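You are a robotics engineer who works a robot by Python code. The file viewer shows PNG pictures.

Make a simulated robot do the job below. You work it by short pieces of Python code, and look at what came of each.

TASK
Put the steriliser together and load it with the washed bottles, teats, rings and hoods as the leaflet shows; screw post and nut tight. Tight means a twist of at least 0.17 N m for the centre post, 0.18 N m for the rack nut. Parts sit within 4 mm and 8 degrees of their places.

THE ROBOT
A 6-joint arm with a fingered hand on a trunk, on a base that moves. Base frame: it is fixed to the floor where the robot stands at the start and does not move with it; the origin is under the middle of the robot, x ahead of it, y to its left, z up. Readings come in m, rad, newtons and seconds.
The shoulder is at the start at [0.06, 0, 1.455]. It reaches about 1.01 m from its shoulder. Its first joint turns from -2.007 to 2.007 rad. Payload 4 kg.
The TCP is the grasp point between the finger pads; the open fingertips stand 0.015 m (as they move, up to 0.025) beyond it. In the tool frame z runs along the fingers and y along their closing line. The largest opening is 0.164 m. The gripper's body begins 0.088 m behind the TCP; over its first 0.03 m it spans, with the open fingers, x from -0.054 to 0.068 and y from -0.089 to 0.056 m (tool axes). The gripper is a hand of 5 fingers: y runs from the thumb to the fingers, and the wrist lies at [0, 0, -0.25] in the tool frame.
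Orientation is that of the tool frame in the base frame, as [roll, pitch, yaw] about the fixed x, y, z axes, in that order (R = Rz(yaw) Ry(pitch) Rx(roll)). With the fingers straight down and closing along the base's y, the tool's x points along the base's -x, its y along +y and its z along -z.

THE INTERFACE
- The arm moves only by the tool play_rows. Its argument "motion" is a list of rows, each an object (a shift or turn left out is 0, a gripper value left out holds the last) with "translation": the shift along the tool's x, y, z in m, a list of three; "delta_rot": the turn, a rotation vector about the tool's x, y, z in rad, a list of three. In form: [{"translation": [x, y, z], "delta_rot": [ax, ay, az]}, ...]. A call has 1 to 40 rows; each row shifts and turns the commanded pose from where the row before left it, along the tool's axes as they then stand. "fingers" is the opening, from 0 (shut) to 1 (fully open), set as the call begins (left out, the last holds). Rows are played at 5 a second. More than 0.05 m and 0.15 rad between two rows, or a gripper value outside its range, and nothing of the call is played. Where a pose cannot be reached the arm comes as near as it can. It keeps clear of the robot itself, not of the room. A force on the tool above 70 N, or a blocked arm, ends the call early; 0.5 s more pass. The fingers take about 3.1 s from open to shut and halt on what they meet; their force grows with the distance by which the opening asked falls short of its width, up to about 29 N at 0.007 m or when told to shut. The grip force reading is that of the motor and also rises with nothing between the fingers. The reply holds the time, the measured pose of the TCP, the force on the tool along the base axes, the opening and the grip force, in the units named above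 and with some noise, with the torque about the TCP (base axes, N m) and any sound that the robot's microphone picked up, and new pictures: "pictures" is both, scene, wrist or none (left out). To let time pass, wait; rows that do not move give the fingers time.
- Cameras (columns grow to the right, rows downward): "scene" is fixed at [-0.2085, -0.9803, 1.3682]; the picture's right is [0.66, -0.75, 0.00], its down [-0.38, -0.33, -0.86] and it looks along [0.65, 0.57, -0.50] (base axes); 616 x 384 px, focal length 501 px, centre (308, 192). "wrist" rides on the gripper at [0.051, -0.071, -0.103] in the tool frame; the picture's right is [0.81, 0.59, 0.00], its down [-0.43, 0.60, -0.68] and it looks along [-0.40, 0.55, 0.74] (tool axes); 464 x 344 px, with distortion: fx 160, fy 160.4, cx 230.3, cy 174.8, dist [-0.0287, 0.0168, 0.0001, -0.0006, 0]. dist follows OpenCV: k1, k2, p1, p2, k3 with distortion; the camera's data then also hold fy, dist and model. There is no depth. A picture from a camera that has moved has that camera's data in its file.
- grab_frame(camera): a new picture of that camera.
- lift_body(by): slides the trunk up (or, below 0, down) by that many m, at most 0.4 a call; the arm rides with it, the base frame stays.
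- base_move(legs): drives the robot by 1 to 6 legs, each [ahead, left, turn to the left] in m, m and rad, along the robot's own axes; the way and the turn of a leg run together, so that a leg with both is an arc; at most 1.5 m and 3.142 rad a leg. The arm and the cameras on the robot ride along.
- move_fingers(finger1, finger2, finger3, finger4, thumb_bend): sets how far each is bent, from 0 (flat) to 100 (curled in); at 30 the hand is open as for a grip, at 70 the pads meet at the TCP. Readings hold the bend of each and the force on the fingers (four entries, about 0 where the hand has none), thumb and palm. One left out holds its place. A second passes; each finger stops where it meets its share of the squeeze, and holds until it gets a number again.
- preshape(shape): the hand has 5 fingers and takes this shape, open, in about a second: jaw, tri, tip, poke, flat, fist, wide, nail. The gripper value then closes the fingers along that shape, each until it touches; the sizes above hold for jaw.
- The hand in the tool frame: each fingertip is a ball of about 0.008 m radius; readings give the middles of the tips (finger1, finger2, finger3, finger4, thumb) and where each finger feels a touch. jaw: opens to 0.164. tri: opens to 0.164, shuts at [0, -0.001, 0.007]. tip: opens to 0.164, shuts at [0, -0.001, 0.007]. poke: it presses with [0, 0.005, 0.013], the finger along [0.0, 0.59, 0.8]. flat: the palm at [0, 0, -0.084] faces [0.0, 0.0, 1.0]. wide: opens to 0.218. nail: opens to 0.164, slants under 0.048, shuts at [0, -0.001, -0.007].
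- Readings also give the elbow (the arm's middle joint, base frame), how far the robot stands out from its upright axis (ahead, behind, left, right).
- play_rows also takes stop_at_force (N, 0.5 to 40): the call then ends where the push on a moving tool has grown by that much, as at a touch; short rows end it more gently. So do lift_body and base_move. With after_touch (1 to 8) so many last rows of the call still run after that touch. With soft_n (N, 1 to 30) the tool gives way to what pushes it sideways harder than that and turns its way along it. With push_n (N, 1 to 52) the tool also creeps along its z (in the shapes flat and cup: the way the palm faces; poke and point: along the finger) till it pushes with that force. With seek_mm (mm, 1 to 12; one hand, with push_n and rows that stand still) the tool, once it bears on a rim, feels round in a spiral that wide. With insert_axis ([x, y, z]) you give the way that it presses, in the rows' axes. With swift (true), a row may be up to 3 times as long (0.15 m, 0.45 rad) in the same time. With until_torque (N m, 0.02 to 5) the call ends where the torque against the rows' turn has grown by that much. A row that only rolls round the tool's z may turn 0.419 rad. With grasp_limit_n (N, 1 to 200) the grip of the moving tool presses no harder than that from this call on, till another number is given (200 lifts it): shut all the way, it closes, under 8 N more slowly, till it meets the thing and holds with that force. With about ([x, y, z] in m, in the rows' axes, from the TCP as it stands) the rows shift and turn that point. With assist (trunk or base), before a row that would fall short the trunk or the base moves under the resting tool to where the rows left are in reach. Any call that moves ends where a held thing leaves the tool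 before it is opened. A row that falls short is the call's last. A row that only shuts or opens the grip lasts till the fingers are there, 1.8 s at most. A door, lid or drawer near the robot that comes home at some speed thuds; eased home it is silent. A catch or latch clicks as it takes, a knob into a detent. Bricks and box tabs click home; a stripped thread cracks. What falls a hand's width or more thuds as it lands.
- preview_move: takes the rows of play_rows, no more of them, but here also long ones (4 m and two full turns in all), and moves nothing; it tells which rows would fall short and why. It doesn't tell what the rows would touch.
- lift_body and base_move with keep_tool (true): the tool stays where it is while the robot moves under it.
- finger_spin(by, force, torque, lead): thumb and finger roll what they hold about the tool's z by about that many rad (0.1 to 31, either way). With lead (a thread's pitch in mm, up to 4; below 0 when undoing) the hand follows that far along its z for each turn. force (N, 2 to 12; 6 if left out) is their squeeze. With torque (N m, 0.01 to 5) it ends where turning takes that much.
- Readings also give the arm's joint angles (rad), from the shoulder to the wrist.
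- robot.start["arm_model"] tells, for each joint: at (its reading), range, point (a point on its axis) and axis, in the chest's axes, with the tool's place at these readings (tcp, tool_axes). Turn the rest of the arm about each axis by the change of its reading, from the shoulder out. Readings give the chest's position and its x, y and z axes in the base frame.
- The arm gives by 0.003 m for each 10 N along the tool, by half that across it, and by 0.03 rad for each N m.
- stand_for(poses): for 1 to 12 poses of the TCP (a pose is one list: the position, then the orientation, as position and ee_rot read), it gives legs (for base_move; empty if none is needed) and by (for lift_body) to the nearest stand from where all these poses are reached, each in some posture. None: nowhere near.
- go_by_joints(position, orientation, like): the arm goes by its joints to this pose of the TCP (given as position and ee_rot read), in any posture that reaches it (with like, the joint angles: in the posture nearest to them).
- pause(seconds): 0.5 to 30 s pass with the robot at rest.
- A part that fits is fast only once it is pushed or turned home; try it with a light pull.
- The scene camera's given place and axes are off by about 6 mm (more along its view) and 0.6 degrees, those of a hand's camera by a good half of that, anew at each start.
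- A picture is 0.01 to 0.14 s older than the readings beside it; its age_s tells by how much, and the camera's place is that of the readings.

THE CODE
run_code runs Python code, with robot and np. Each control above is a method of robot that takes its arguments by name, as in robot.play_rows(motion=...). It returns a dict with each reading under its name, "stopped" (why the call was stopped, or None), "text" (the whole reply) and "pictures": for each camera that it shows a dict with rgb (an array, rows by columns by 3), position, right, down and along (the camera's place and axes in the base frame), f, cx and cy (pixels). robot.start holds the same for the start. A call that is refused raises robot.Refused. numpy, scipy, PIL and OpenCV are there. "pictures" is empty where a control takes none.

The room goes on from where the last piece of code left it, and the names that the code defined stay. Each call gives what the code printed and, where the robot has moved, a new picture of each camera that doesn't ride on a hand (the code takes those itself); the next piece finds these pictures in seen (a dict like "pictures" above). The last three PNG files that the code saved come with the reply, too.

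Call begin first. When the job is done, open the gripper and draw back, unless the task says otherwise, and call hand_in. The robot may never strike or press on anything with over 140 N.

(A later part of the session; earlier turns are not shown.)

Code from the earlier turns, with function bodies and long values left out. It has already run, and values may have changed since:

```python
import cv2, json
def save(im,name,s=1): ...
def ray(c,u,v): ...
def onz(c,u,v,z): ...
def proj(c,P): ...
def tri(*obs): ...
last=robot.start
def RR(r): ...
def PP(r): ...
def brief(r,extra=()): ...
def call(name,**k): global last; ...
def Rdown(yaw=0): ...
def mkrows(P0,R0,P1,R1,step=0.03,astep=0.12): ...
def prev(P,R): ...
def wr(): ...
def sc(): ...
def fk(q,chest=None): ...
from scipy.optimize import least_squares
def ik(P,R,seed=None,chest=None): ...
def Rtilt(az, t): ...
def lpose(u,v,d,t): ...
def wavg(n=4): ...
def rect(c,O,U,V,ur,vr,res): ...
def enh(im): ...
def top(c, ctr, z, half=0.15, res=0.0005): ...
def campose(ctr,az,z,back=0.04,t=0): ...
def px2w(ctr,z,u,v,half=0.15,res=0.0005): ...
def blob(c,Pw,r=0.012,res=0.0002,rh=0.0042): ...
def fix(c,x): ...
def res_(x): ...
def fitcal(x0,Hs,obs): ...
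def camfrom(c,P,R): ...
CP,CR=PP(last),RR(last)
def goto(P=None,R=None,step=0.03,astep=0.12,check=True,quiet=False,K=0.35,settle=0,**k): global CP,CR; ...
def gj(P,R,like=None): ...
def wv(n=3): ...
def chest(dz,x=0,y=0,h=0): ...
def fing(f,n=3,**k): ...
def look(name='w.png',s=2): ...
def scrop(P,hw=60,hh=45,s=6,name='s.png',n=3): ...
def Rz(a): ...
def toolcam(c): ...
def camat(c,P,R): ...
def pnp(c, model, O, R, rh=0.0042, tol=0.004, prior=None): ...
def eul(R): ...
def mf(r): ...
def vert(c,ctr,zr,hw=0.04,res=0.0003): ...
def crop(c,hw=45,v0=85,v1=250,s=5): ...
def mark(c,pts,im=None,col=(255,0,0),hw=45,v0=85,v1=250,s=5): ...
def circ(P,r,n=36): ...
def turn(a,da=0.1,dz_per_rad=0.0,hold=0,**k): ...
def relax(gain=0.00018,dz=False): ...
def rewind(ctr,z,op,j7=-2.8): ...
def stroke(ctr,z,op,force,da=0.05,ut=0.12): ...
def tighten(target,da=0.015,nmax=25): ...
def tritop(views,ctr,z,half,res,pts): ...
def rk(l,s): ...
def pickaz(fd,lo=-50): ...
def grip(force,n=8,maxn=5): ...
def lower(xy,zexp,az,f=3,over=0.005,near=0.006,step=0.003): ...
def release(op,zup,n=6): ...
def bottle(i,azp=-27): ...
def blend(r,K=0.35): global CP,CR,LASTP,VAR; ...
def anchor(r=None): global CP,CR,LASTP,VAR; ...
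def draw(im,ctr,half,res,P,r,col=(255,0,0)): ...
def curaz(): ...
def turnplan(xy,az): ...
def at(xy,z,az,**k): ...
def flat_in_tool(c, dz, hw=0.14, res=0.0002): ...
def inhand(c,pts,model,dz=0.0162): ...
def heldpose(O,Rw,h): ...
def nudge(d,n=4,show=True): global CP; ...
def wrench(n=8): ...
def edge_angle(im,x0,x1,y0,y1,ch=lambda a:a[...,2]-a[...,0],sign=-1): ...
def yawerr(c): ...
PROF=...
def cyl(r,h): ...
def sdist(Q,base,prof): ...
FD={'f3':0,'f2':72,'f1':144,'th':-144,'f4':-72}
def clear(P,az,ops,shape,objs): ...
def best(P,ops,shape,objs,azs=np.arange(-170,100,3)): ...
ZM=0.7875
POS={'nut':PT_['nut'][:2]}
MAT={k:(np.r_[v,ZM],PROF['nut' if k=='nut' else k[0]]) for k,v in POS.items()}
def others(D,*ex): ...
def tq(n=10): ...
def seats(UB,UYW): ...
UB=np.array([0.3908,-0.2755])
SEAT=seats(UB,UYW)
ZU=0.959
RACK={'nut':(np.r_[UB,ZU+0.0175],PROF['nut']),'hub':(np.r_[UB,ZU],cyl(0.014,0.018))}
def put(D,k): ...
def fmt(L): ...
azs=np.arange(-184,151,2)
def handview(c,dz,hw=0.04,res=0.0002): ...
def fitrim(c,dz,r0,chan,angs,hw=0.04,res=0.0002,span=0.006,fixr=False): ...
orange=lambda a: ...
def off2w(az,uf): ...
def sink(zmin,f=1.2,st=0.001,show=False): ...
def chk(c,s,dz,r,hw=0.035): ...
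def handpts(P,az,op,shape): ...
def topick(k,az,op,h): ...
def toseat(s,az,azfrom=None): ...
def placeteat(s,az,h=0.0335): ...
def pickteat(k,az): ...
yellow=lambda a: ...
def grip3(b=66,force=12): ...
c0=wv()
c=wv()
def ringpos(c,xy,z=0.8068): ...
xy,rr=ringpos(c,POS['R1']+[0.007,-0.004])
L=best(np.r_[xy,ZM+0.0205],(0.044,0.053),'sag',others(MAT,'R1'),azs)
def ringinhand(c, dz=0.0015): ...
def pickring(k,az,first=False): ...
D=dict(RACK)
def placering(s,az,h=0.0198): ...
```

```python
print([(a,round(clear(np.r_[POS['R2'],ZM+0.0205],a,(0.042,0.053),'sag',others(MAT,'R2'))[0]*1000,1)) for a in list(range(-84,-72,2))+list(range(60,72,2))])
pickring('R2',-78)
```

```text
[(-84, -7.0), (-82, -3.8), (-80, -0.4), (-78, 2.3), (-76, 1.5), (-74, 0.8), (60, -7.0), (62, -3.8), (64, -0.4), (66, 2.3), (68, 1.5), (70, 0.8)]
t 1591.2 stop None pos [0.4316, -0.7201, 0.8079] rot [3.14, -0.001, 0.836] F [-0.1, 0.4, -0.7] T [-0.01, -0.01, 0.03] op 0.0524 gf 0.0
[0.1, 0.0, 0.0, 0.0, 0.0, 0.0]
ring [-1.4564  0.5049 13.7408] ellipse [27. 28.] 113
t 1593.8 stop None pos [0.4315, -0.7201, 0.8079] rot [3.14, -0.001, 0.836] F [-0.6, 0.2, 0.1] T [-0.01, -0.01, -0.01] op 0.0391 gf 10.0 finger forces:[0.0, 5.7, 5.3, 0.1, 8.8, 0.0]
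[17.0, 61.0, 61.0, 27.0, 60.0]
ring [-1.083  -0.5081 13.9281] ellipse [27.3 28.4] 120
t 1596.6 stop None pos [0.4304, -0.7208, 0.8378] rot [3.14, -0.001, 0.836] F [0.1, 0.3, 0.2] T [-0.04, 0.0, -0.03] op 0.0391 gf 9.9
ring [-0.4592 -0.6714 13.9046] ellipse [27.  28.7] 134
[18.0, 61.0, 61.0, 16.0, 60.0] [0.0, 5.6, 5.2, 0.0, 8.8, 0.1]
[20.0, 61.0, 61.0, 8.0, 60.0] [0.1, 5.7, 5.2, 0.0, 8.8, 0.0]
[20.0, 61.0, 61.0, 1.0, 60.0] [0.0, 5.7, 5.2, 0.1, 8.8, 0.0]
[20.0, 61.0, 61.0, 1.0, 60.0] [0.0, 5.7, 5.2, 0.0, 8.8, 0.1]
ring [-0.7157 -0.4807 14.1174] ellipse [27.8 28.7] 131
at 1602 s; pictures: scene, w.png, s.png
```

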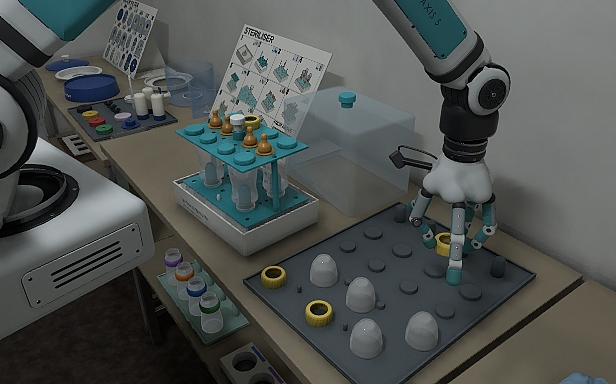

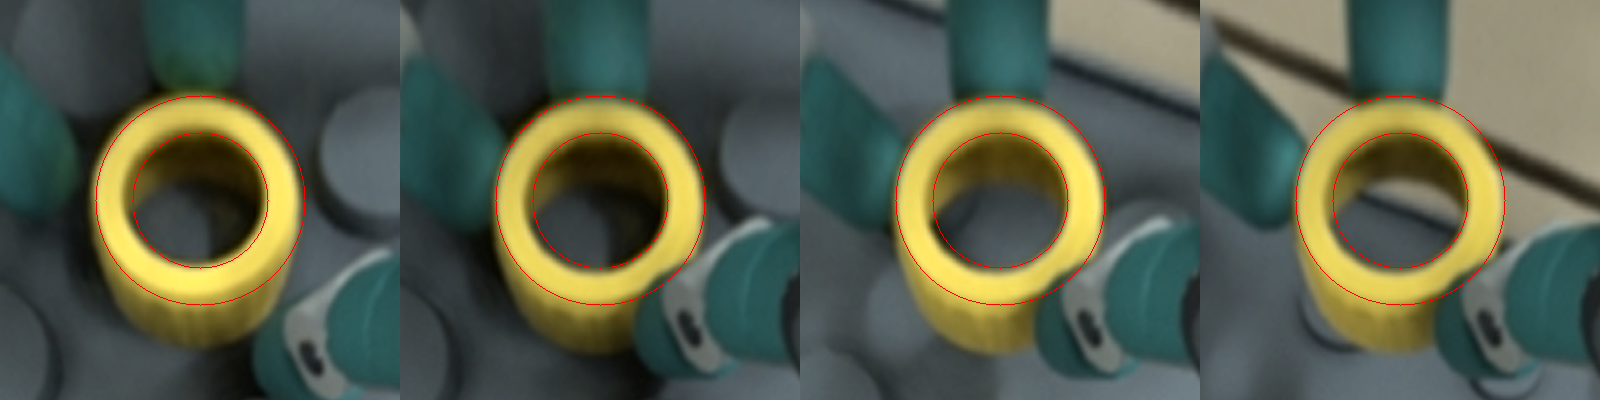

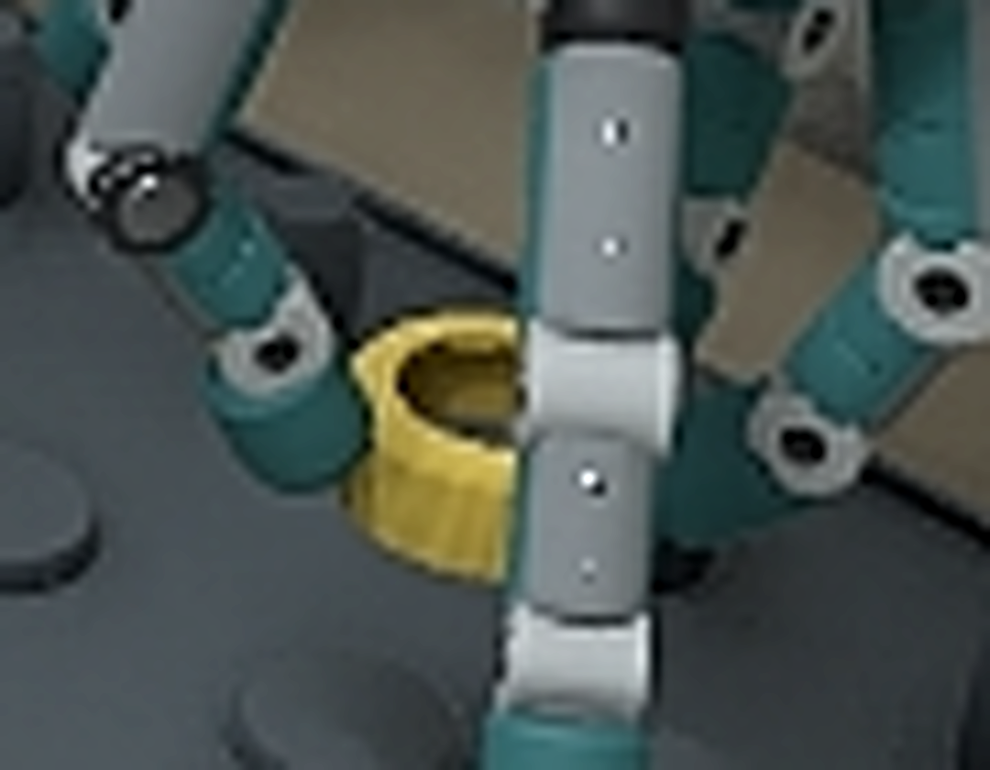

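```python
print(last['fingertips'])
for kw in (dict(finger1=0),dict(finger1=10),dict(finger1=0),dict(finger1=0)):
    r=call('move_fingers',**kw);print(kw,r['bend'],r['fingertips'][0],r['fingertips'][3])
    if r['bend'][0]<4: break
```

```text
[[0.0957, -0.0307, 0.0026], [0.016, 0.0211, 0.0073], [-0.0163, 0.0211, 0.0061], [-0.1122, -0.0355, -0.0107], [0.0001, -0.0277, 0.0061]]
{'finger1': 0} [20.0, 61.0, 61.0, 1.0, 60.0] [0.0957, -0.0307, 0.0026] [-0.1122, -0.0355, -0.0107]
{'finger1': 10} [20.0, 61.0, 61.0, 1.0, 60.0] [0.0957, -0.0307, 0.0026] [-0.1122, -0.0355, -0.0107]
{'finger1': 0} [20.0, 61.0, 61.0, 1.0, 60.0] [0.0957, -0.0307, 0.0026] [-0.1122, -0.0355, -0.0107]
{'finger1': 0} [20.0, 61.0, 61.0, 1.0, 60.0] [0.0957, -0.0307, 0.0026] [-0.1122, -0.0355, -0.0107]
at 1606 s; pictures: scene
```

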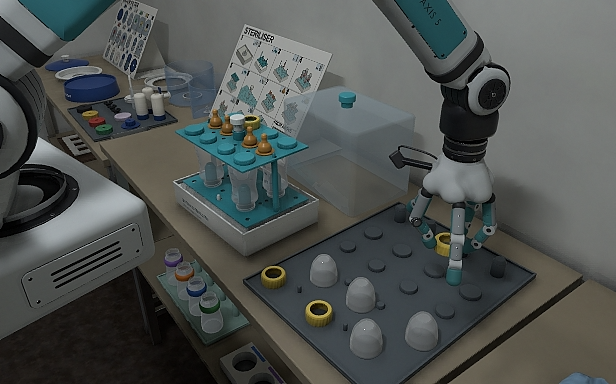

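```python
_hp=handpts
def handpts(P,az,op,shape):
    if shape!='now': return _hp(P,az,op,shape)
    H=_hp(P,az,op,'tri').tolist()
    for k,i in (('f1',0),('f4',3)):
        t=last['fingertips'][i];rt=np.hypot(t[0],t[1]);s_=np.clip((0.118-rt)/0.026,0,1)
        ch=np.array([(rt,-t[2],0.008),(0.102-0.011*s_,0.028-0.011*s_,0.009),(0.078-0.003*s_,0.053-0.002*s_,0.0105),(0.044,0.089,0.0105)])
        d=np.array([np.cos(np.radians(az+FD[k])),np.sin(np.radians(az+FD[k]))])
        for A,B in zip(ch[:-1],ch[1:]):
            for t in np.linspace(0,1,7):
                x=A+t*(B-A);H.append([P[0]+x[0]*d[0],P[1]+x[0]*d[1],P[2]+x[1],x[2]])
    return np.array(H)
def planring(L):
    for s in L: print(s,fmt(best(np.r_[SEAT[s],ZU+0.0205],(0.041,0.049),'now',others(RACK,s),azs))[:4])
planring([('R',-1,-1),('R',1,1),('R',-1,1)])
```

```text
('R', -1, -1) [(-14, 3.7, ('R', 1, -1)), (-152, 0.1, ('H', -1, -1)), (-116, -0.3, ('H', -1, -1)), (28, -0.3, ('H', -1, -1))]
('R', 1, 1) [(-172, 6.5, ('R', -1, 1)), (46, 6.4, ('R', -1, 1)), (-86, -0.7, ('Ti', 1)), (-14, -0.7, ('Ti', 1))]
('R', -1, 1) [(84, 6.2, ('H', -1, 1)), (-134, 5.3, ('H', -1, 1)), (108, 4.1, ('Ti', -1)), (98, 3.7, ('R', 1, -1))]
at 1606 s; pictures: none, as the robot has not moved
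```

```python
print(placering(('R',-1,-1),-14))
```

```text
ring [-0.7935 -0.5763 14.4102] ellipse [28.3 29.2] 61
[[0.096, -0.0305, 0.0019], [0.016, 0.0211, 0.0073], [-0.0163, 0.0211, 0.0061], [-0.1122, -0.0355, -0.0107], [0.0002, -0.027, 0.0058]]
t 1620.2 stop None pos [0.4367, -0.3145, 0.9929] rot [3.141, -0.002, 1.954] F [0.3, -0.5, -0.5] T [0.01, -0.03, 0.02] op 0.0812 gf 9.4
sunk [0.4381, -0.3134, 0.9802] [ 0.4387 -0.3138  0.979 ] dF [ 0.37 -0.12 -0.01] [0.0, 5.7, 5.0, 0.0, 8.6, 0.0]
0.0484 [0.1, 0.0, 0.0, 0.0, 0.0, 0.1] [0.0, 58.0, 58.0, 0.0, 58.0]
placed off [-0.1091  0.5599]
True
at 1638 s; pictures: scene, w.png, s.png
```

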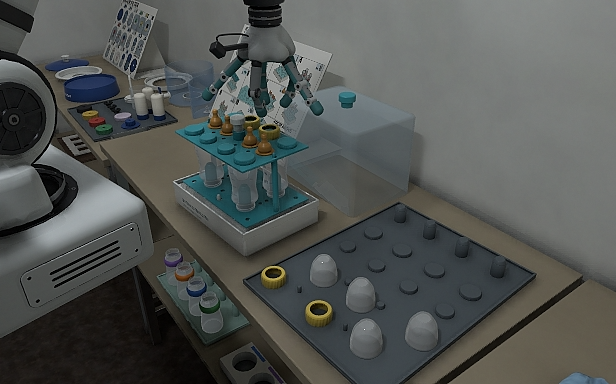

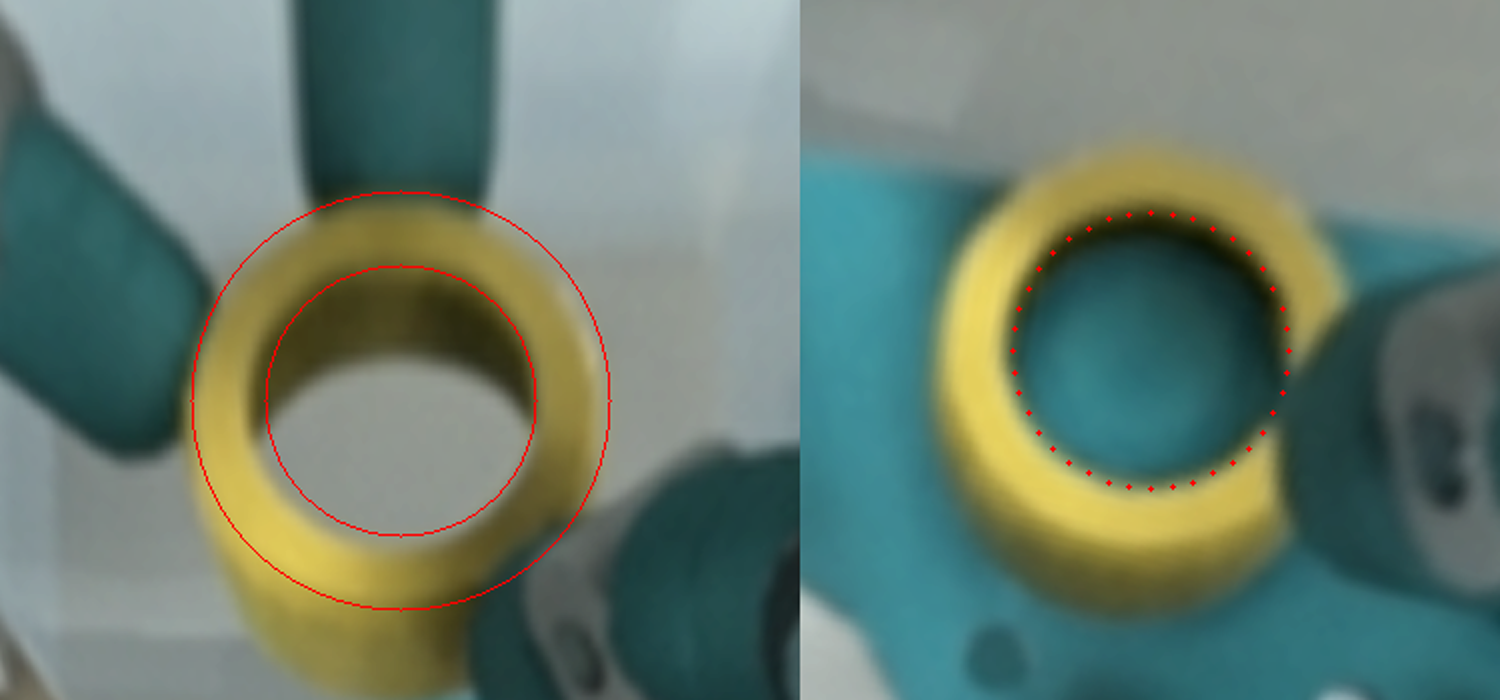

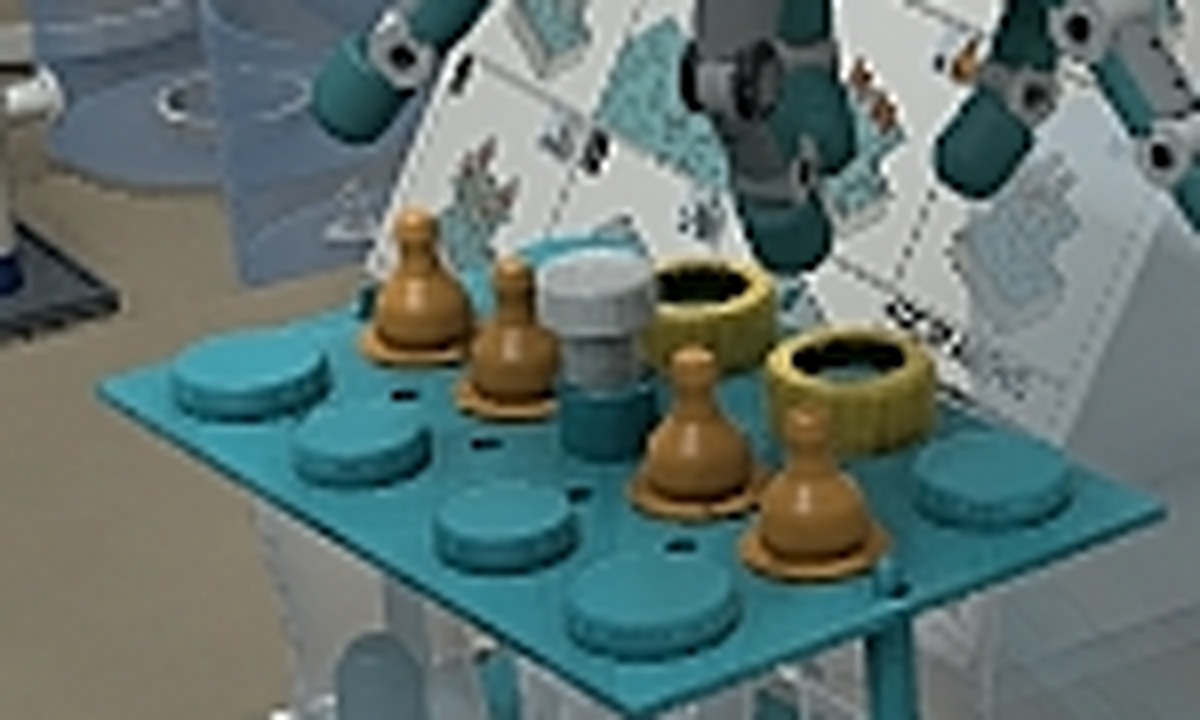

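```python
pickring('R3',-4)
planring([('R',1,1),('R',-1,1)])
```

```text
t 1652.4 stop None pos [0.2677, -0.4851, 0.8067] rot [3.141, -0.001, 2.129] F [-0.1, 1.1, 0.0] T [0.0, 0.0, 0.01] op 0.0534 gf 0.0
[0.0, 0.1, 0.1, 0.0, 0.0, 0.0]
ring [-1.2548  0.6219 14.0287] ellipse [27.5 28.5] 87
t 1659.5 stop None pos [0.2676, -0.4851, 0.8068] rot [3.141, -0.001, 2.129] F [-0.4, 0.0, 0.4] T [0.0, 0.0, 0.03] op 0.0385 gf 6.8 finger forces:[0.1, 3.4, 4.9, 0.1, 6.9, 0.0]
[26.0, 61.0, 61.0, 16.0, 61.0]
ring [-1.675   0.5543 13.8763] ellipse [27.3 28.5] 81
t 1662.3 stop None pos [0.2679, -0.485, 0.8371] rot [3.141, -0.001, 2.129] F [0.4, 0.2, 0.6] T [0.0, -0.01, 0.0] op 0.0385 gf 7.5
ring [-1.433   0.8018 14.1923] ellipse [27.8 29. ] 80
[15.0, 61.0, 61.0, 18.0, 61.0] [0.0, 3.5, 5.1, 0.0, 8.1, 0.1]
[9.0, 61.0, 61.0, 18.0, 61.0] [0.0, 3.5, 4.9, 0.0, 8.1, 0.0]
[9.0, 61.0, 61.0, 18.0, 61.0] [0.0, 3.5, 5.0, 0.1, 8.1, 0.1]
[9.0, 61.0, 61.0, 18.0, 61.0] [0.0, 3.5, 5.1, 0.1, 8.1, 0.0]
ring [-1.5549  1.1792 14.2945] ellipse [27.9 29.2] 71
('R', 1, 1) [(-168, 5.5, ('H', 1, 1)), (-184, 2.8, ('R', -1, -1)), (-182, 2.8, ('R', -1, -1)), (48, 1.8, ('R', 1, -1))]
('R', -1, 1) [(-132, 5.8, ('R', 1, -1)), (84, 2.0, ('R', 1, -1)), (110, 1.8, ('R', 1, -1)), (-72, -1.1, ('Ti', -1))]
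at 1668 s; pictures: scene, w.png, s.png
```

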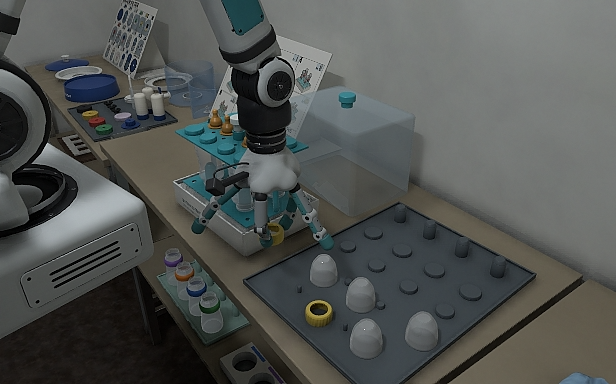

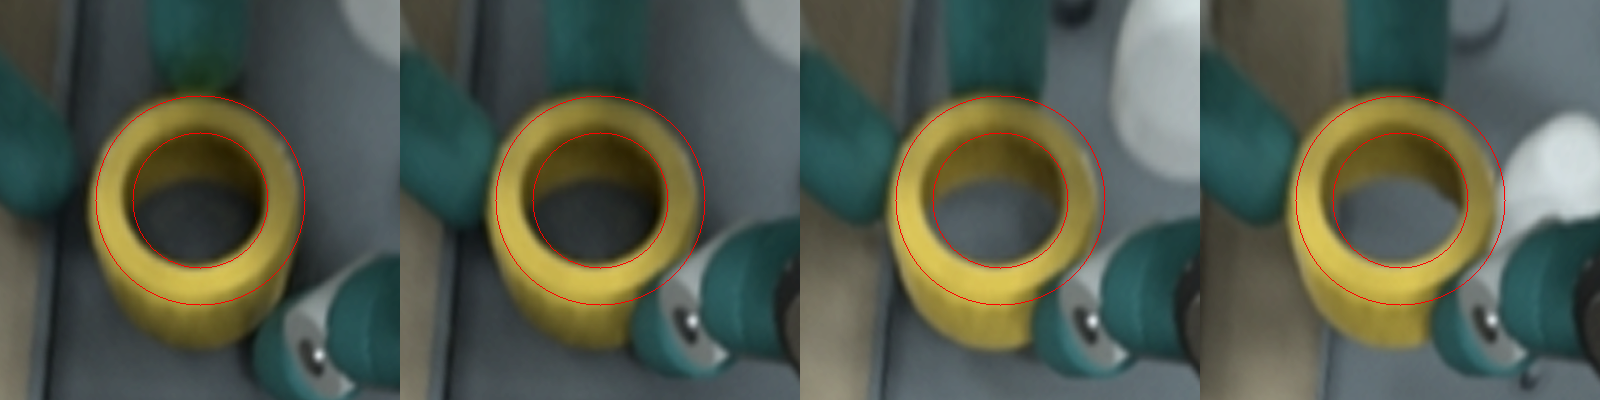

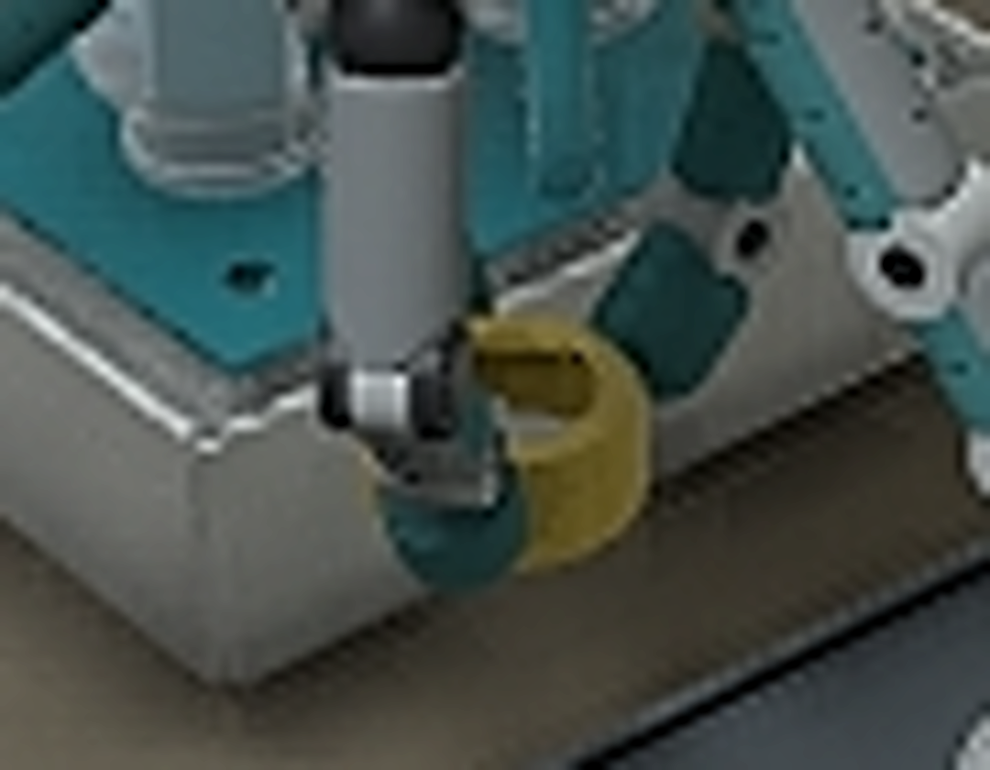

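```python
for s,o in ((('R',1,1),('R',-1,1)),(('R',-1,1),('R',1,1))):
    D=dict(RACK);put(D,o)
    print(s,'with other filled',fmt(best(np.r_[SEAT[s],ZU+0.0205],(0.041,0.049),'now',others(D,s),azs)))
    print(s,'with other filled, tri',fmt(best(np.r_[SEAT[s],ZU+0.0205],(0.041,0.049),'tri',others(D,s),azs)))
    print(s,'with other filled, sag',fmt(best(np.r_[SEAT[s],ZU+0.0205],(0.041,0.049),'sag',others(D,s),azs)))
print(list(RACK.keys()),azs[0],azs[-1],last['fingertips'],last.get('joints'))
print(last['text'])
```

```text
('R', 1, 1) with other filled [(-152, -0.3, ('H', 1, 1)), (-184, -0.7, ('R', -1, 1)), (-14, -0.7, ('Ti', 1)), (130, -0.7, ('Ti', 1)), (22, -1.1, ('H', 1, 1))]
('R', 1, 1) with other filled, tri [(28, 0.1, ('H', 1, 1)), (-152, -0.3, ('H', 1, 1)), (64, -0.3, ('H', 1, 1)), (-184, -0.7, ('R', -1, 1)), (-14, -0.7, ('Ti', 1))]
('R', 1, 1) with other filled, sag [(-14, -0.7, ('Ti', 1)), (130, -0.7, ('Ti', 1)), (22, -1.4, ('Ti', -1)), (-134, -1.8, ('H', 1, 1)), (82, -1.8, ('H', 1, 1))]
('R', -1, 1) with other filled [(110, 1.8, ('R', 1, -1)), (-114, 0.3, ('H', -1, 1)), (-150, -0.4, ('H', -1, 1)), (-72, -1.1, ('Ti', -1)), (144, -1.1, ('Ti', -1))]
('R', -1, 1) with other filled, tri [(108, 3.5, ('R', 1, 1)), (-114, 0.3, ('H', -1, 1)), (-150, -0.4, ('H', -1, 1)), (66, -0.4, ('H', -1, 1)), (-72, -1.1, ('Ti', -1))]
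('R', -1, 1) with other filled, sag [(108, -0.9, ('Ti', 1)), (-108, -1.0, ('H', -1, 1)), (-72, -1.1, ('Ti', -1)), (144, -1.1, ('Ti', -1)), (-168, -1.8, ('H', -1, 1))]
['nut', 'hub', ('pin', 1), ('pin', -1), ('Ti', 1), ('To', 1), ('R', 1, 1), ('H', 1, 1), ('R', 1, -1), ('H', 1, -1), ('Ti', -1), ('To', -1), ('R', -1, 1), ('H', -1, 1), ('R', -1, -1), ('H', -1, -1)] -184 150 [[0.1099, -0.0347, -0.0098], [0.0158, 0.0216, 0.006], [-0.0161, 0.0223, 0.0073], [-0.0987, -0.0313, 0.0014], [0.0, -0.0262, 0.0067]] None
time: 1667.8
position: [0.2647, -0.4847, 0.8995]
ee_rot: [3.141, -0.001, 2.129]
wrist_force: [-0.2, -0.2, 0.0]
mean force: [0.21, 0.11, 0.04]
wrist_torque: [0.0, 0.04, -0.01]
opening: 0.0964
finger_force: 8.0
shape: fingers
bend: [9.0, 61.0, 61.0, 18.0, 61.0]
finger forces: [0.0, 3.5, 5.1, 0.1, 8.1, 0.0]
fingertips: [[0.1099, -0.0347, -0.0098], [0.0158, 0.0216, 0.006], [-0.0161, 0.0223, 0.0073], [-0.0987, -0.0313, 0.0014], [0.0, -0.0262, 0.0067]]
touch: [-, [0.0129, 0.0187, 0.0064], [-0.0129, 0.0168, 0.0069], -, [0.0004, -0.0212, 0.0068]]
joint angles: [0.134, 0.356, 0.0, 2.407, 0.002, 0.379, -0.698]
elbow: [0.0814, -0.4606, 1.5136]
trunk travel left (down, up): [-0.723, 0.267]
robot x, y, heading: [-0.1376, -0.4396, -0.003]
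stands out: [0.472, 0.335, 0.309, 0.308]
chest position: [-0.1361, -0.437, 1.1941]
chest axes: [[1.0, -0.0047, -0.001], [0.0047, 1.0, -0.0006], [0.001, 0.0006, 1.0]]
at 1668 s; pictures: none, as the robot has not moved
```

```python
print(placering(('R',1,1),-168))
```

```text
ring [-1.3552  1.0634 13.8064] ellipse [26.7 28.8] 80
[[0.1099, -0.0347, -0.0098], [0.0162, 0.0229, 0.0071], [-0.0161, 0.0223, 0.0073], [-0.0987, -0.0323, 0.0007], [0.0, -0.0262, 0.0067]]
t 1686.3 stop None pos [0.3439, -0.2358, 0.9917] rot [-3.142, 0.0, -0.734] F [-0.5, 0.2, 0.2] T [0.02, -0.02, -0.01] op 0.0964 gf 8.4
sunk [0.3436, -0.2361, 0.9791] [ 0.3443 -0.2365  0.9788] dF [-0.09  0.06  0.2 ] [0.0, 3.7, 5.1, 0.0, 8.1, 0.0]
0.0479 [0.0, 0.0, 0.0, 0.0, 0.1, 0.0] [0.0, 58.0, 58.0, 4.0, 59.0]
placed off [ 1.2608 -0.279 ]
True
at 1705 s; pictures: scene, w.png, s.png
```

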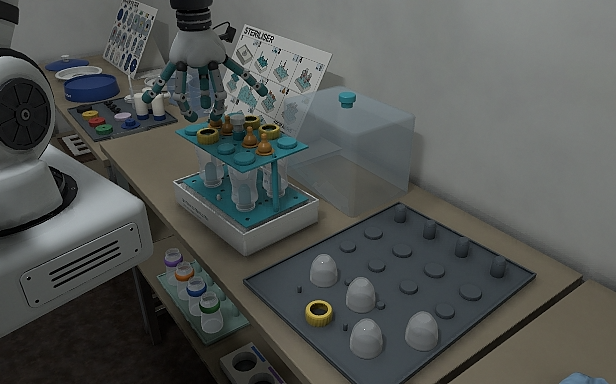

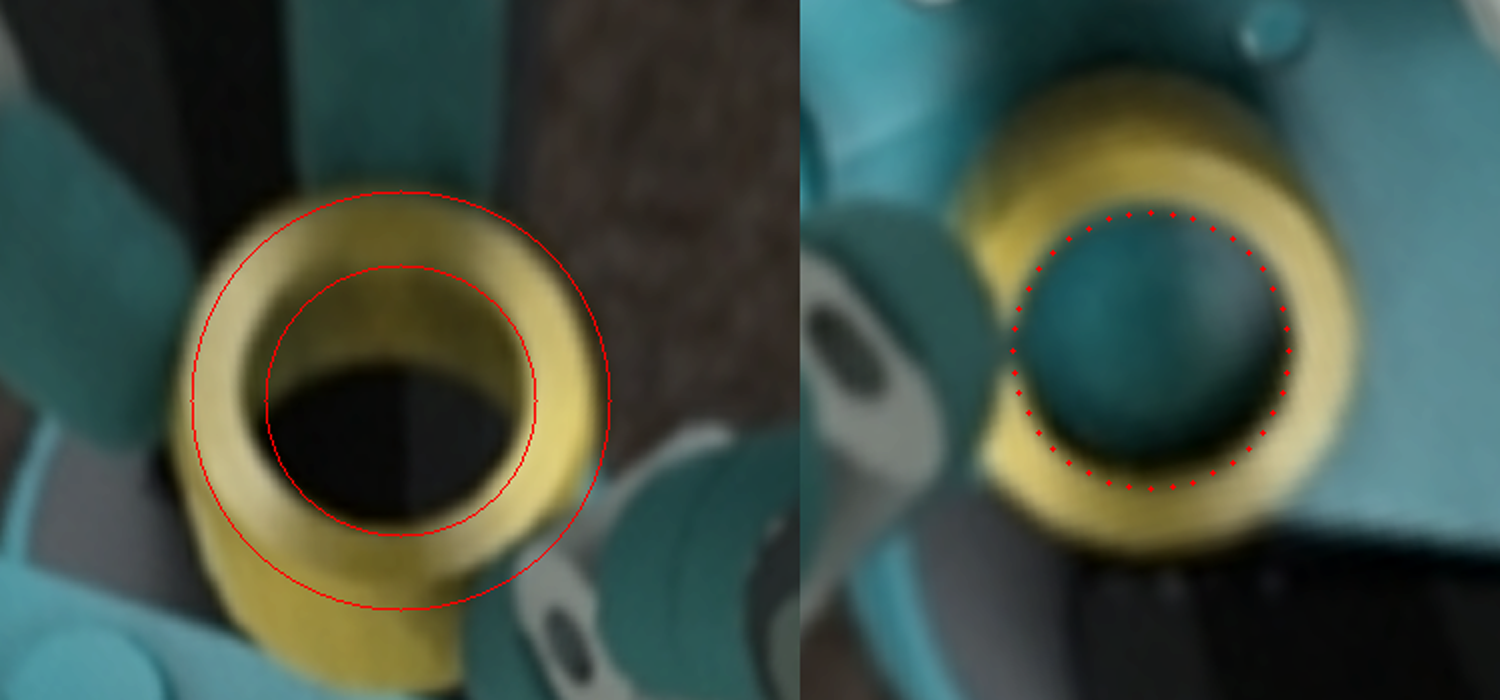

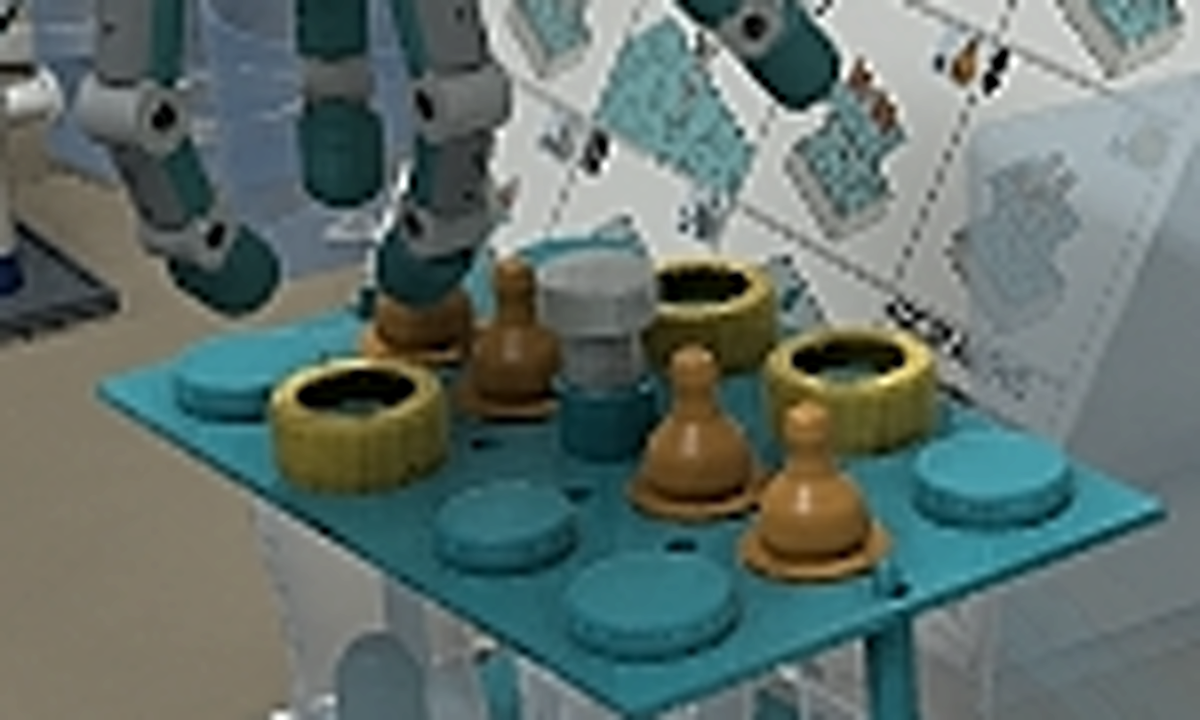

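```python
pickring('R4',16)
planring([('R',-1,1)])
```

```text
t 1723.0 stop None pos [0.2517, -0.6025, 0.8077] rot [3.139, 0.002, 2.477] F [-0.1, 0.2, 1.2] T [0.01, -0.01, 0.0] op 0.0518 gf 0.0
[0.0, 0.0, 0.0, 0.1, 0.0, 0.0]
ring [-0.9284  0.4881 13.9592] ellipse [27.3 28.5] 91
t 1725.2 stop None pos [0.2516, -0.6025, 0.8077] rot [3.139, 0.002, 2.477] F [0.6, -0.1, -0.3] T [0.01, 0.02, 0.01] op 0.0376 gf 10.1 finger forces:[0.0, 6.0, 5.7, 0.0, 9.3, 0.0]
[26.0, 61.0, 60.0, 26.0, 61.0]
ring [-1.0972  2.7729 13.9978] ellipse [26.9 28.7] 86
t 1728.0 stop None pos [0.2506, -0.6038, 0.8373] rot [3.139, 0.002, 2.477] F [-0.7, 0.7, -0.3] T [-0.02, 0.01, 0.02] op 0.0372 gf 9.9
ring [-1.2461  2.4155 14.0776] ellipse [27.8 28.4] 72
[15.0, 61.0, 60.0, 17.0, 62.0] [0.0, 5.6, 5.7, 0.0, 8.6, 0.1]
[4.0, 61.0, 60.0, 9.0, 62.0] [0.1, 5.6, 5.8, 0.0, 8.6, 0.0]
[0.0, 61.0, 60.0, 0.0, 62.0] [0.0, 5.6, 5.8, 0.0, 8.6, 0.0]
ring [-0.9726  2.6163 14.1904] ellipse [28.  28.8] 104
('R', -1, 1) [(108, 3.5, ('R', 1, 1)), (-114, 0.3, ('H', -1, 1)), (-150, -0.4, ('H', -1, 1)), (66, -0.4, ('H', -1, 1))]
at 1733 s; pictures: scene, w.png, s.png
```

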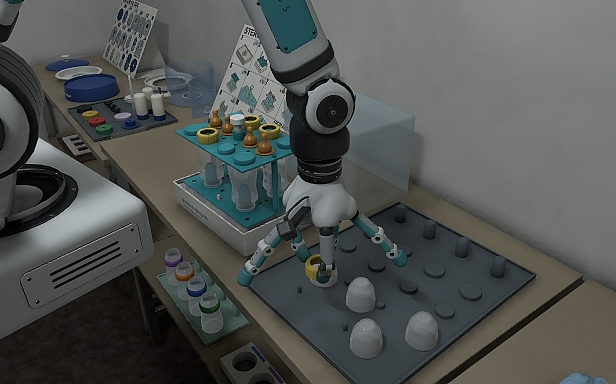

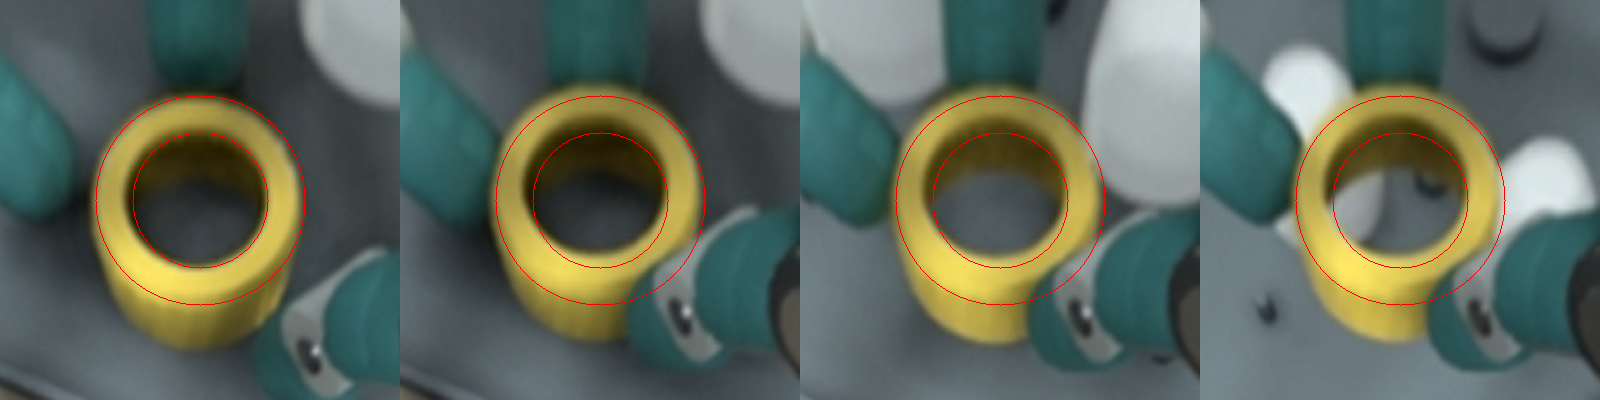

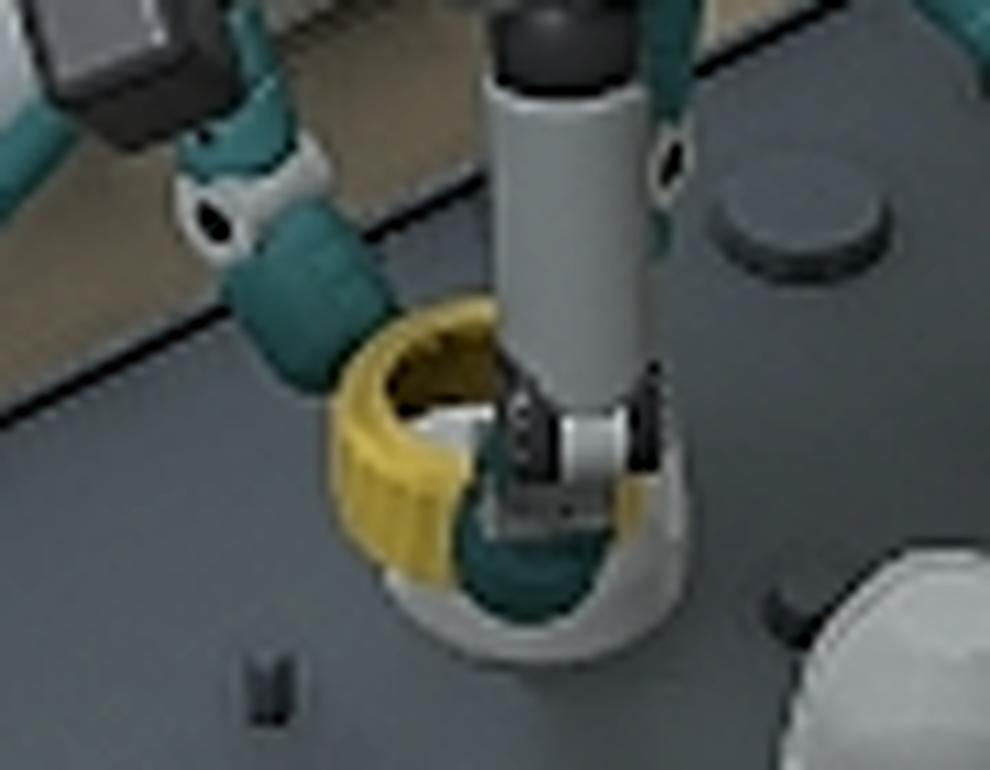

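```python
print(placering(('R',-1,1),108))
```

```text
ring [-1.0532  2.7185 14.1391] ellipse [28.1 29.1] 73
[[0.1123, -0.0355, -0.011], [0.0159, 0.0224, 0.006], [-0.0163, 0.0238, 0.0057], [-0.1123, -0.0367, -0.011], [0.0002, -0.0251, 0.0063]]
t 1747.4 stop None pos [0.3367, -0.3025, 0.9919] rot [-3.141, -0.003, -2.2] F [0.6, 0.6, -0.6] T [-0.01, -0.02, 0.01] op 0.0986 gf 9.8
sunk [0.3363, -0.3032, 0.9776] [ 0.3373 -0.3031  0.9789] dF [-0.19 -0.37  0.05] [0.0, 5.2, 5.9, 0.0, 8.3, 0.1]
0.0487 [0.0, 0.0, 0.0, 0.1, 0.0, 0.0] [0.0, 58.0, 58.0, 0.0, 58.0]
placed off [-0.0321 -1.4071]
True
at 1765 s; pictures: scene, w.png, s.png
```

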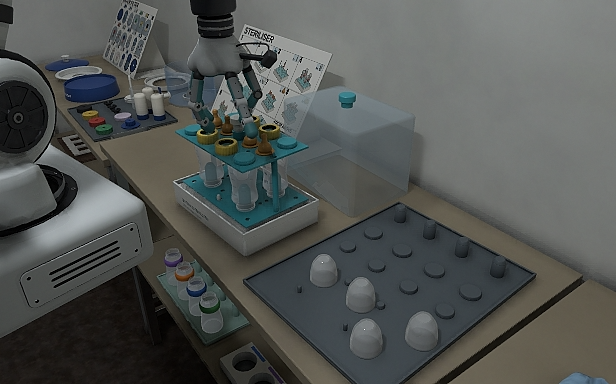

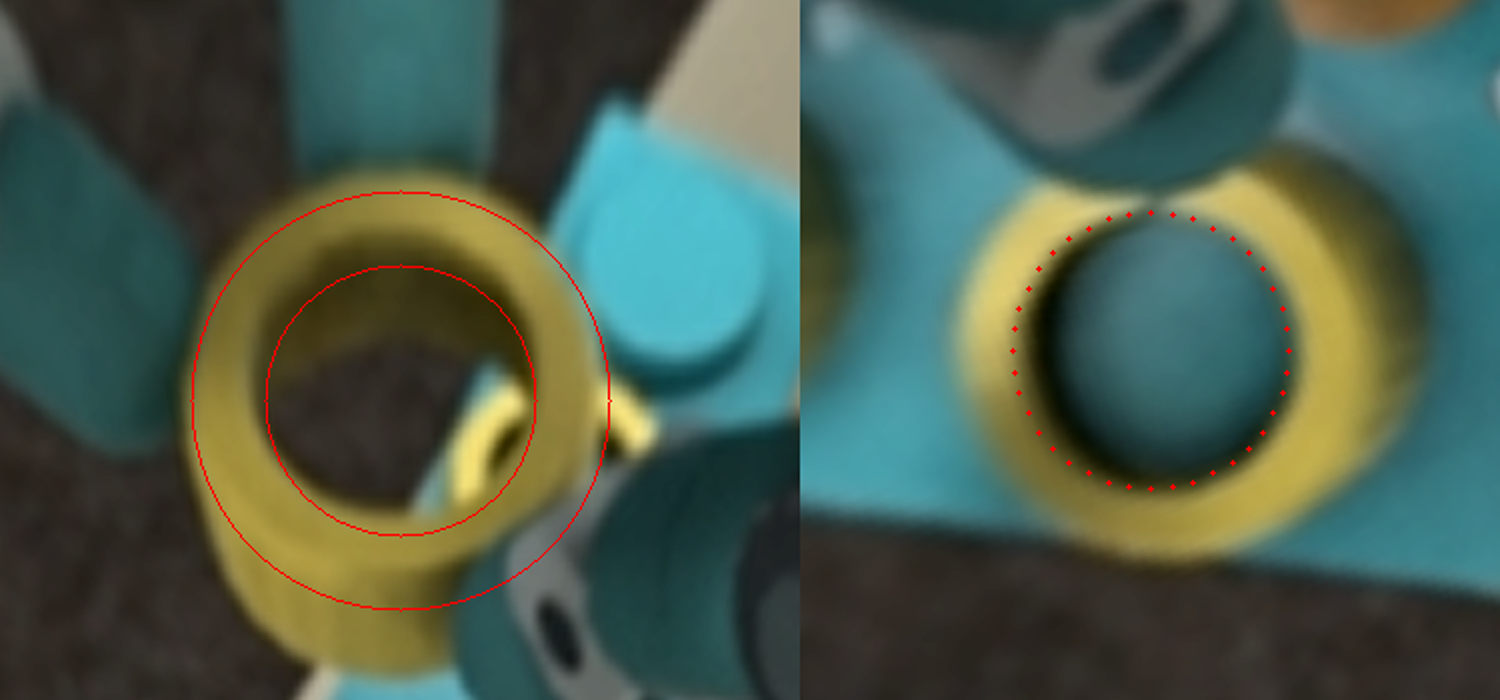

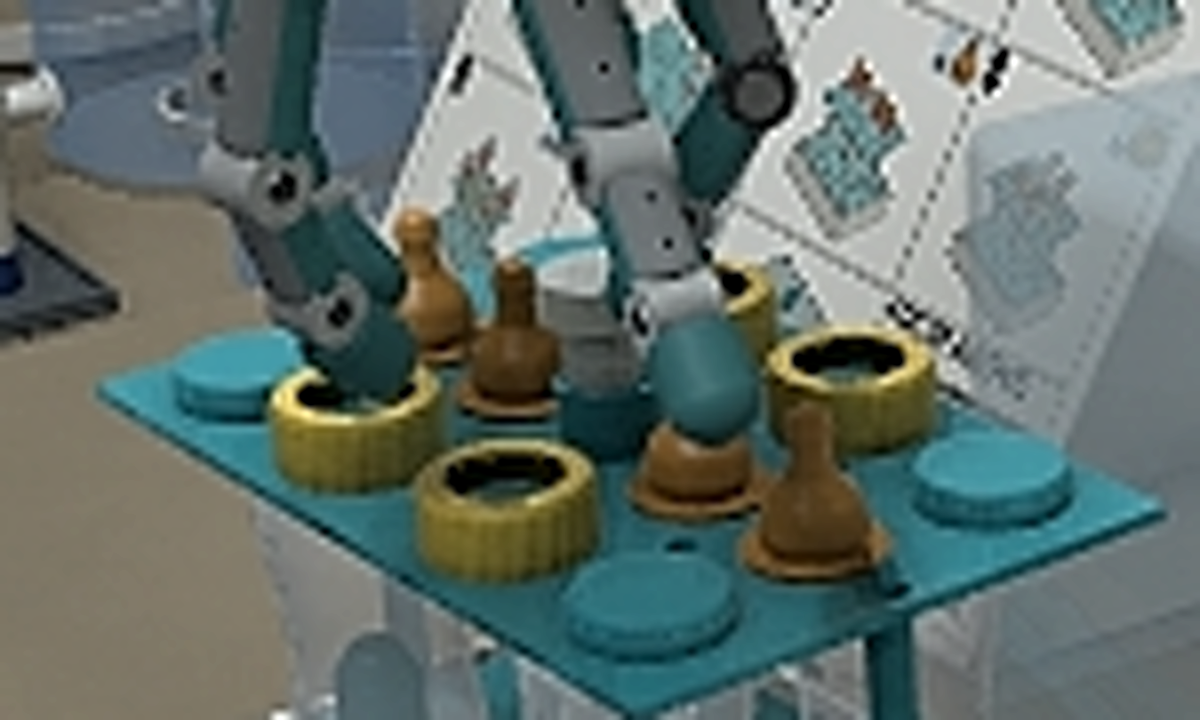

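```python
print([k for k in MAT])
for k in ('H1','H2','H3','H4'):
    for sh in ('jaw','tri','sag'):
        print(k,sh,fmt(best(np.r_[POS[k],ZM+0.023],(0.046,0.058),sh,others(MAT,k),azs)))
for s in (('H',1,-1),('H',-1,-1),('H',1,1),('H',-1,1)):
    for sh in ('jaw','tri','sag'):
        print(s,sh,fmt(best(np.r_[SEAT[s],ZU+0.023],(0.046,0.053),sh,others(RACK,s),azs)))
```

```text
['H1', 'H2', 'H3', 'H4', 'h1', 'h2', 'h3', 'r0', 'r1', 'r2', 'r3', 't0', 't1', 't2', 'p1', 'h0', 'p0', 't3']
H1 jaw [(-118, 4.9, 't1'), (-46, 4.9, 't1'), (26, 4.9, 't1'), (98, 4.9, 't1'), (-184, 3.4, 't0')]
H1 tri [(142, 17.4, 'H2'), (12, 13.0, 't0'), (-110, 8.5, 'H2'), (108, 7.3, 'H2'), (-86, 5.4, 't1')]
H1 sag [(12, 13.0, 't0'), (150, 12.8, 'p0'), (-110, 8.5, 'H2'), (-86, 5.4, 't1'), (-46, 4.6, 'H2')]
H2 jaw [(-174, 7.1, 't1'), (-102, 7.1, 't1'), (-30, 7.1, 't1'), (42, 7.1, 't1'), (114, 7.1, 't1')]
H2 tri [(-184, 11.7, 't1'), (32, 11.3, 'H1'), (142, 8.8, 'H3'), (-100, 8.0, 't2'), (2, 6.6, 'H1')]
H2 sag [(28, 8.2, 'r2'), (-100, 8.0, 't2'), (2, 6.6, 'H1'), (106, 4.1, 't2'), (-36, 3.6, 'H3')]
H3 jaw [(-122, 9.6, 't3'), (-50, 9.6, 't3'), (22, 9.6, 't3'), (94, 9.6, 't3'), (-184, 8.3, 't3')]
H3 tri [(-96, 14.3, 't3'), (120, 14.3, 't3'), (22, 9.6, 't3'), (-182, 8.1, 't3'), (-38, 8.1, 't3')]
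H3 sag [(-90, 11.5, 'H4'), (126, 11.5, 'H4'), (-116, 10.6, 'r2'), (100, 10.6, 'r2'), (24, 9.3, 't3')]
H4 jaw [(-168, 10.8, 'H3'), (-96, 10.8, 'H3'), (-24, 10.8, 'H3'), (48, 10.8, 'H3'), (120, 10.8, 'H3')]
H4 tri [(146, 29.9, 'H3'), (-74, 25.8, 'H1'), (-24, 10.8, 'H3'), (-166, 10.1, 'p1'), (50, 10.1, 'p1')]
H4 sag [(-70, 22.6, 'H3'), (144, 20.8, 'H2'), (-24, 10.8, 'H3'), (-158, 5.3, 'p1'), (58, 5.3, 'p1')]
('H', 1, -1) jaw [(-132, 2.7, ('R', 1, -1)), (-60, 2.7, ('R', 1, -1)), (12, 2.7, ('R', 1, -1)), (84, 2.7, ('R', 1, -1)), (150, -0.8, ('R', 1, -1))]
('H', 1, -1) tri [(-10, 5.8, ('Ti', 1)), (134, 5.8, ('Ti', 1)), (10, 4.7, ('Ti', 1)), (-130, 3.1, ('R', 1, -1)), (150, 2.9, ('Ti', 1))]
('H', 1, -1) sag [(10, 4.7, ('Ti', 1)), (-8, 4.6, ('Ti', 1)), (136, 4.6, ('Ti', 1)), (150, 2.9, ('Ti', 1)), (-132, 2.7, ('R', 1, -1))]
('H', -1, -1) jaw [(-170, 2.6, ('To', -1)), (-98, 2.6, ('To', -1)), (-26, 2.6, ('To', -1)), (46, 2.6, ('To', -1)), (118, 2.6, ('To', -1))]
('H', -1, -1) tri [(-74, 5.7, ('To', -1)), (142, 5.7, ('To', -1)), (-96, 4.9, ('Ti', -1)), (122, 3.9, ('Ti', -1)), (46, 3.0, ('R', -1, -1))]
('H', -1, -1) sag [(-96, 4.9, ('Ti', -1)), (-78, 4.4, ('Ti', -1)), (138, 4.4, ('Ti', -1)), (122, 3.9, ('Ti', -1)), (46, 3.0, ('R', -1, -1))]
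('H', 1, 1) jaw [(-134, 2.6, ('To', 1)), (-62, 2.6, ('To', 1)), (10, 2.6, ('To', 1)), (82, 2.6, ('To', 1)), (150, -0.1, ('To', 1))]
('H', 1, 1) tri [(-38, 5.7, ('To', 1)), (106, 5.7, ('To', 1)), (84, 4.9, ('Ti', 1)), (-58, 3.9, ('Ti', 1)), (-134, 3.0, ('R', 1, 1))]
('H', 1, 1) sag [(84, 4.9, ('Ti', 1)), (-42, 4.4, ('Ti', 1)), (102, 4.4, ('Ti', 1)), (-58, 3.9, ('Ti', 1)), (-134, 3.0, ('R', 1, 1))]
('H', -1, 1) jaw [(-168, 2.7, ('R', -1, 1)), (-96, 2.7, ('R', -1, 1)), (-24, 2.7, ('R', -1, 1)), (48, 2.7, ('R', -1, 1)), (120, 2.7, ('R', -1, 1))]
('H', -1, 1) tri [(-46, 5.8, ('Ti', -1)), (-170, 4.7, ('Ti', -1)), (-26, 3.9, ('To', -1)), (50, 3.1, ('R', -1, 1)), (-184, 2.8, ('Ti', -1))]
('H', -1, 1) sag [(-170, 4.7, ('Ti', -1)), (-44, 4.6, ('Ti', -1)), (-26, 3.9, ('To', -1)), (-184, 2.8, ('Ti', -1)), (48, 2.7, ('R', -1, 1))]
at 1765 s; pictures: none, as the robot has not moved
```

```python
from scipy.spatial import ConvexHull
def hoodsil(c,b,n=72):
    # silhouette of the hood projected on its foot plane (world xy)
    C=np.array(c['position']);pts=[]
    for r_,h in PROF['H'][1:-1]:
        a=np.linspace(0,2*np.pi,n,endpoint=False);Q=np.c_[b[0]+r_*np.cos(a),b[1]+r_*np.sin(a)]
        s=(C[2]-b[2])/(C[2]-b[2]-h);pts.append(C[:2]+(Q-C[:2])*s)
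    pts=np.vstack(pts);return pts[ConvexHull(pts).vertices]
def hoodview(c,b,hw=0.06,res=0.00025,gain=1.2):
    b=np.array(b);S=hoodsil(c,b);m=S.mean(0)*0+(S.max(0)+S.min(0))/2
    im=np.ascontiguousarray(np.clip(top(c,m,b[2],hw,res)*gain,0,255).astype(np.uint8))
    T=lambda q:np.c_[(hw-(q[:,1]-m[1]))/res,(hw-(q[:,0]-m[0]))/res]
    cv2.polylines(im,[np.round(T(S)*8).astype(np.int32)],True,(255,0,0),1,cv2.LINE_AA,3)
    return im
goto([CP[0],CP[1],1.07],quiet=True,step=0.02)
at((0.30,-0.58),1.06,48,quiet=True)
call('preshape',shape='jaw');r=fing(0.40,6);print(r['opening'])
at(POS['H4'],0.93,48,quiet=True,settle=1)
c1=wv()
at(POS['H4'],ZM+0.075,48,step=0.012,settle=2)
c2=wv()
save(np.hstack([hoodview(c1,np.r_[POS['H4'],ZM]),hoodview(c2,np.r_[POS['H4'],ZM])]),'w.png',1)
save(c2['rgb'],'v.png',2)
```

```text
0.0654
t 1776.3 stop None pos [0.2505, -0.6925, 0.8615] rot [3.138, -0.002, 3.04] F [-0.5, 0.4, 0.4] T [0.01, 0.01, 0.01] op 0.0654 gf 0.0
at 1776 s; pictures: scene, w.png, v.png
```

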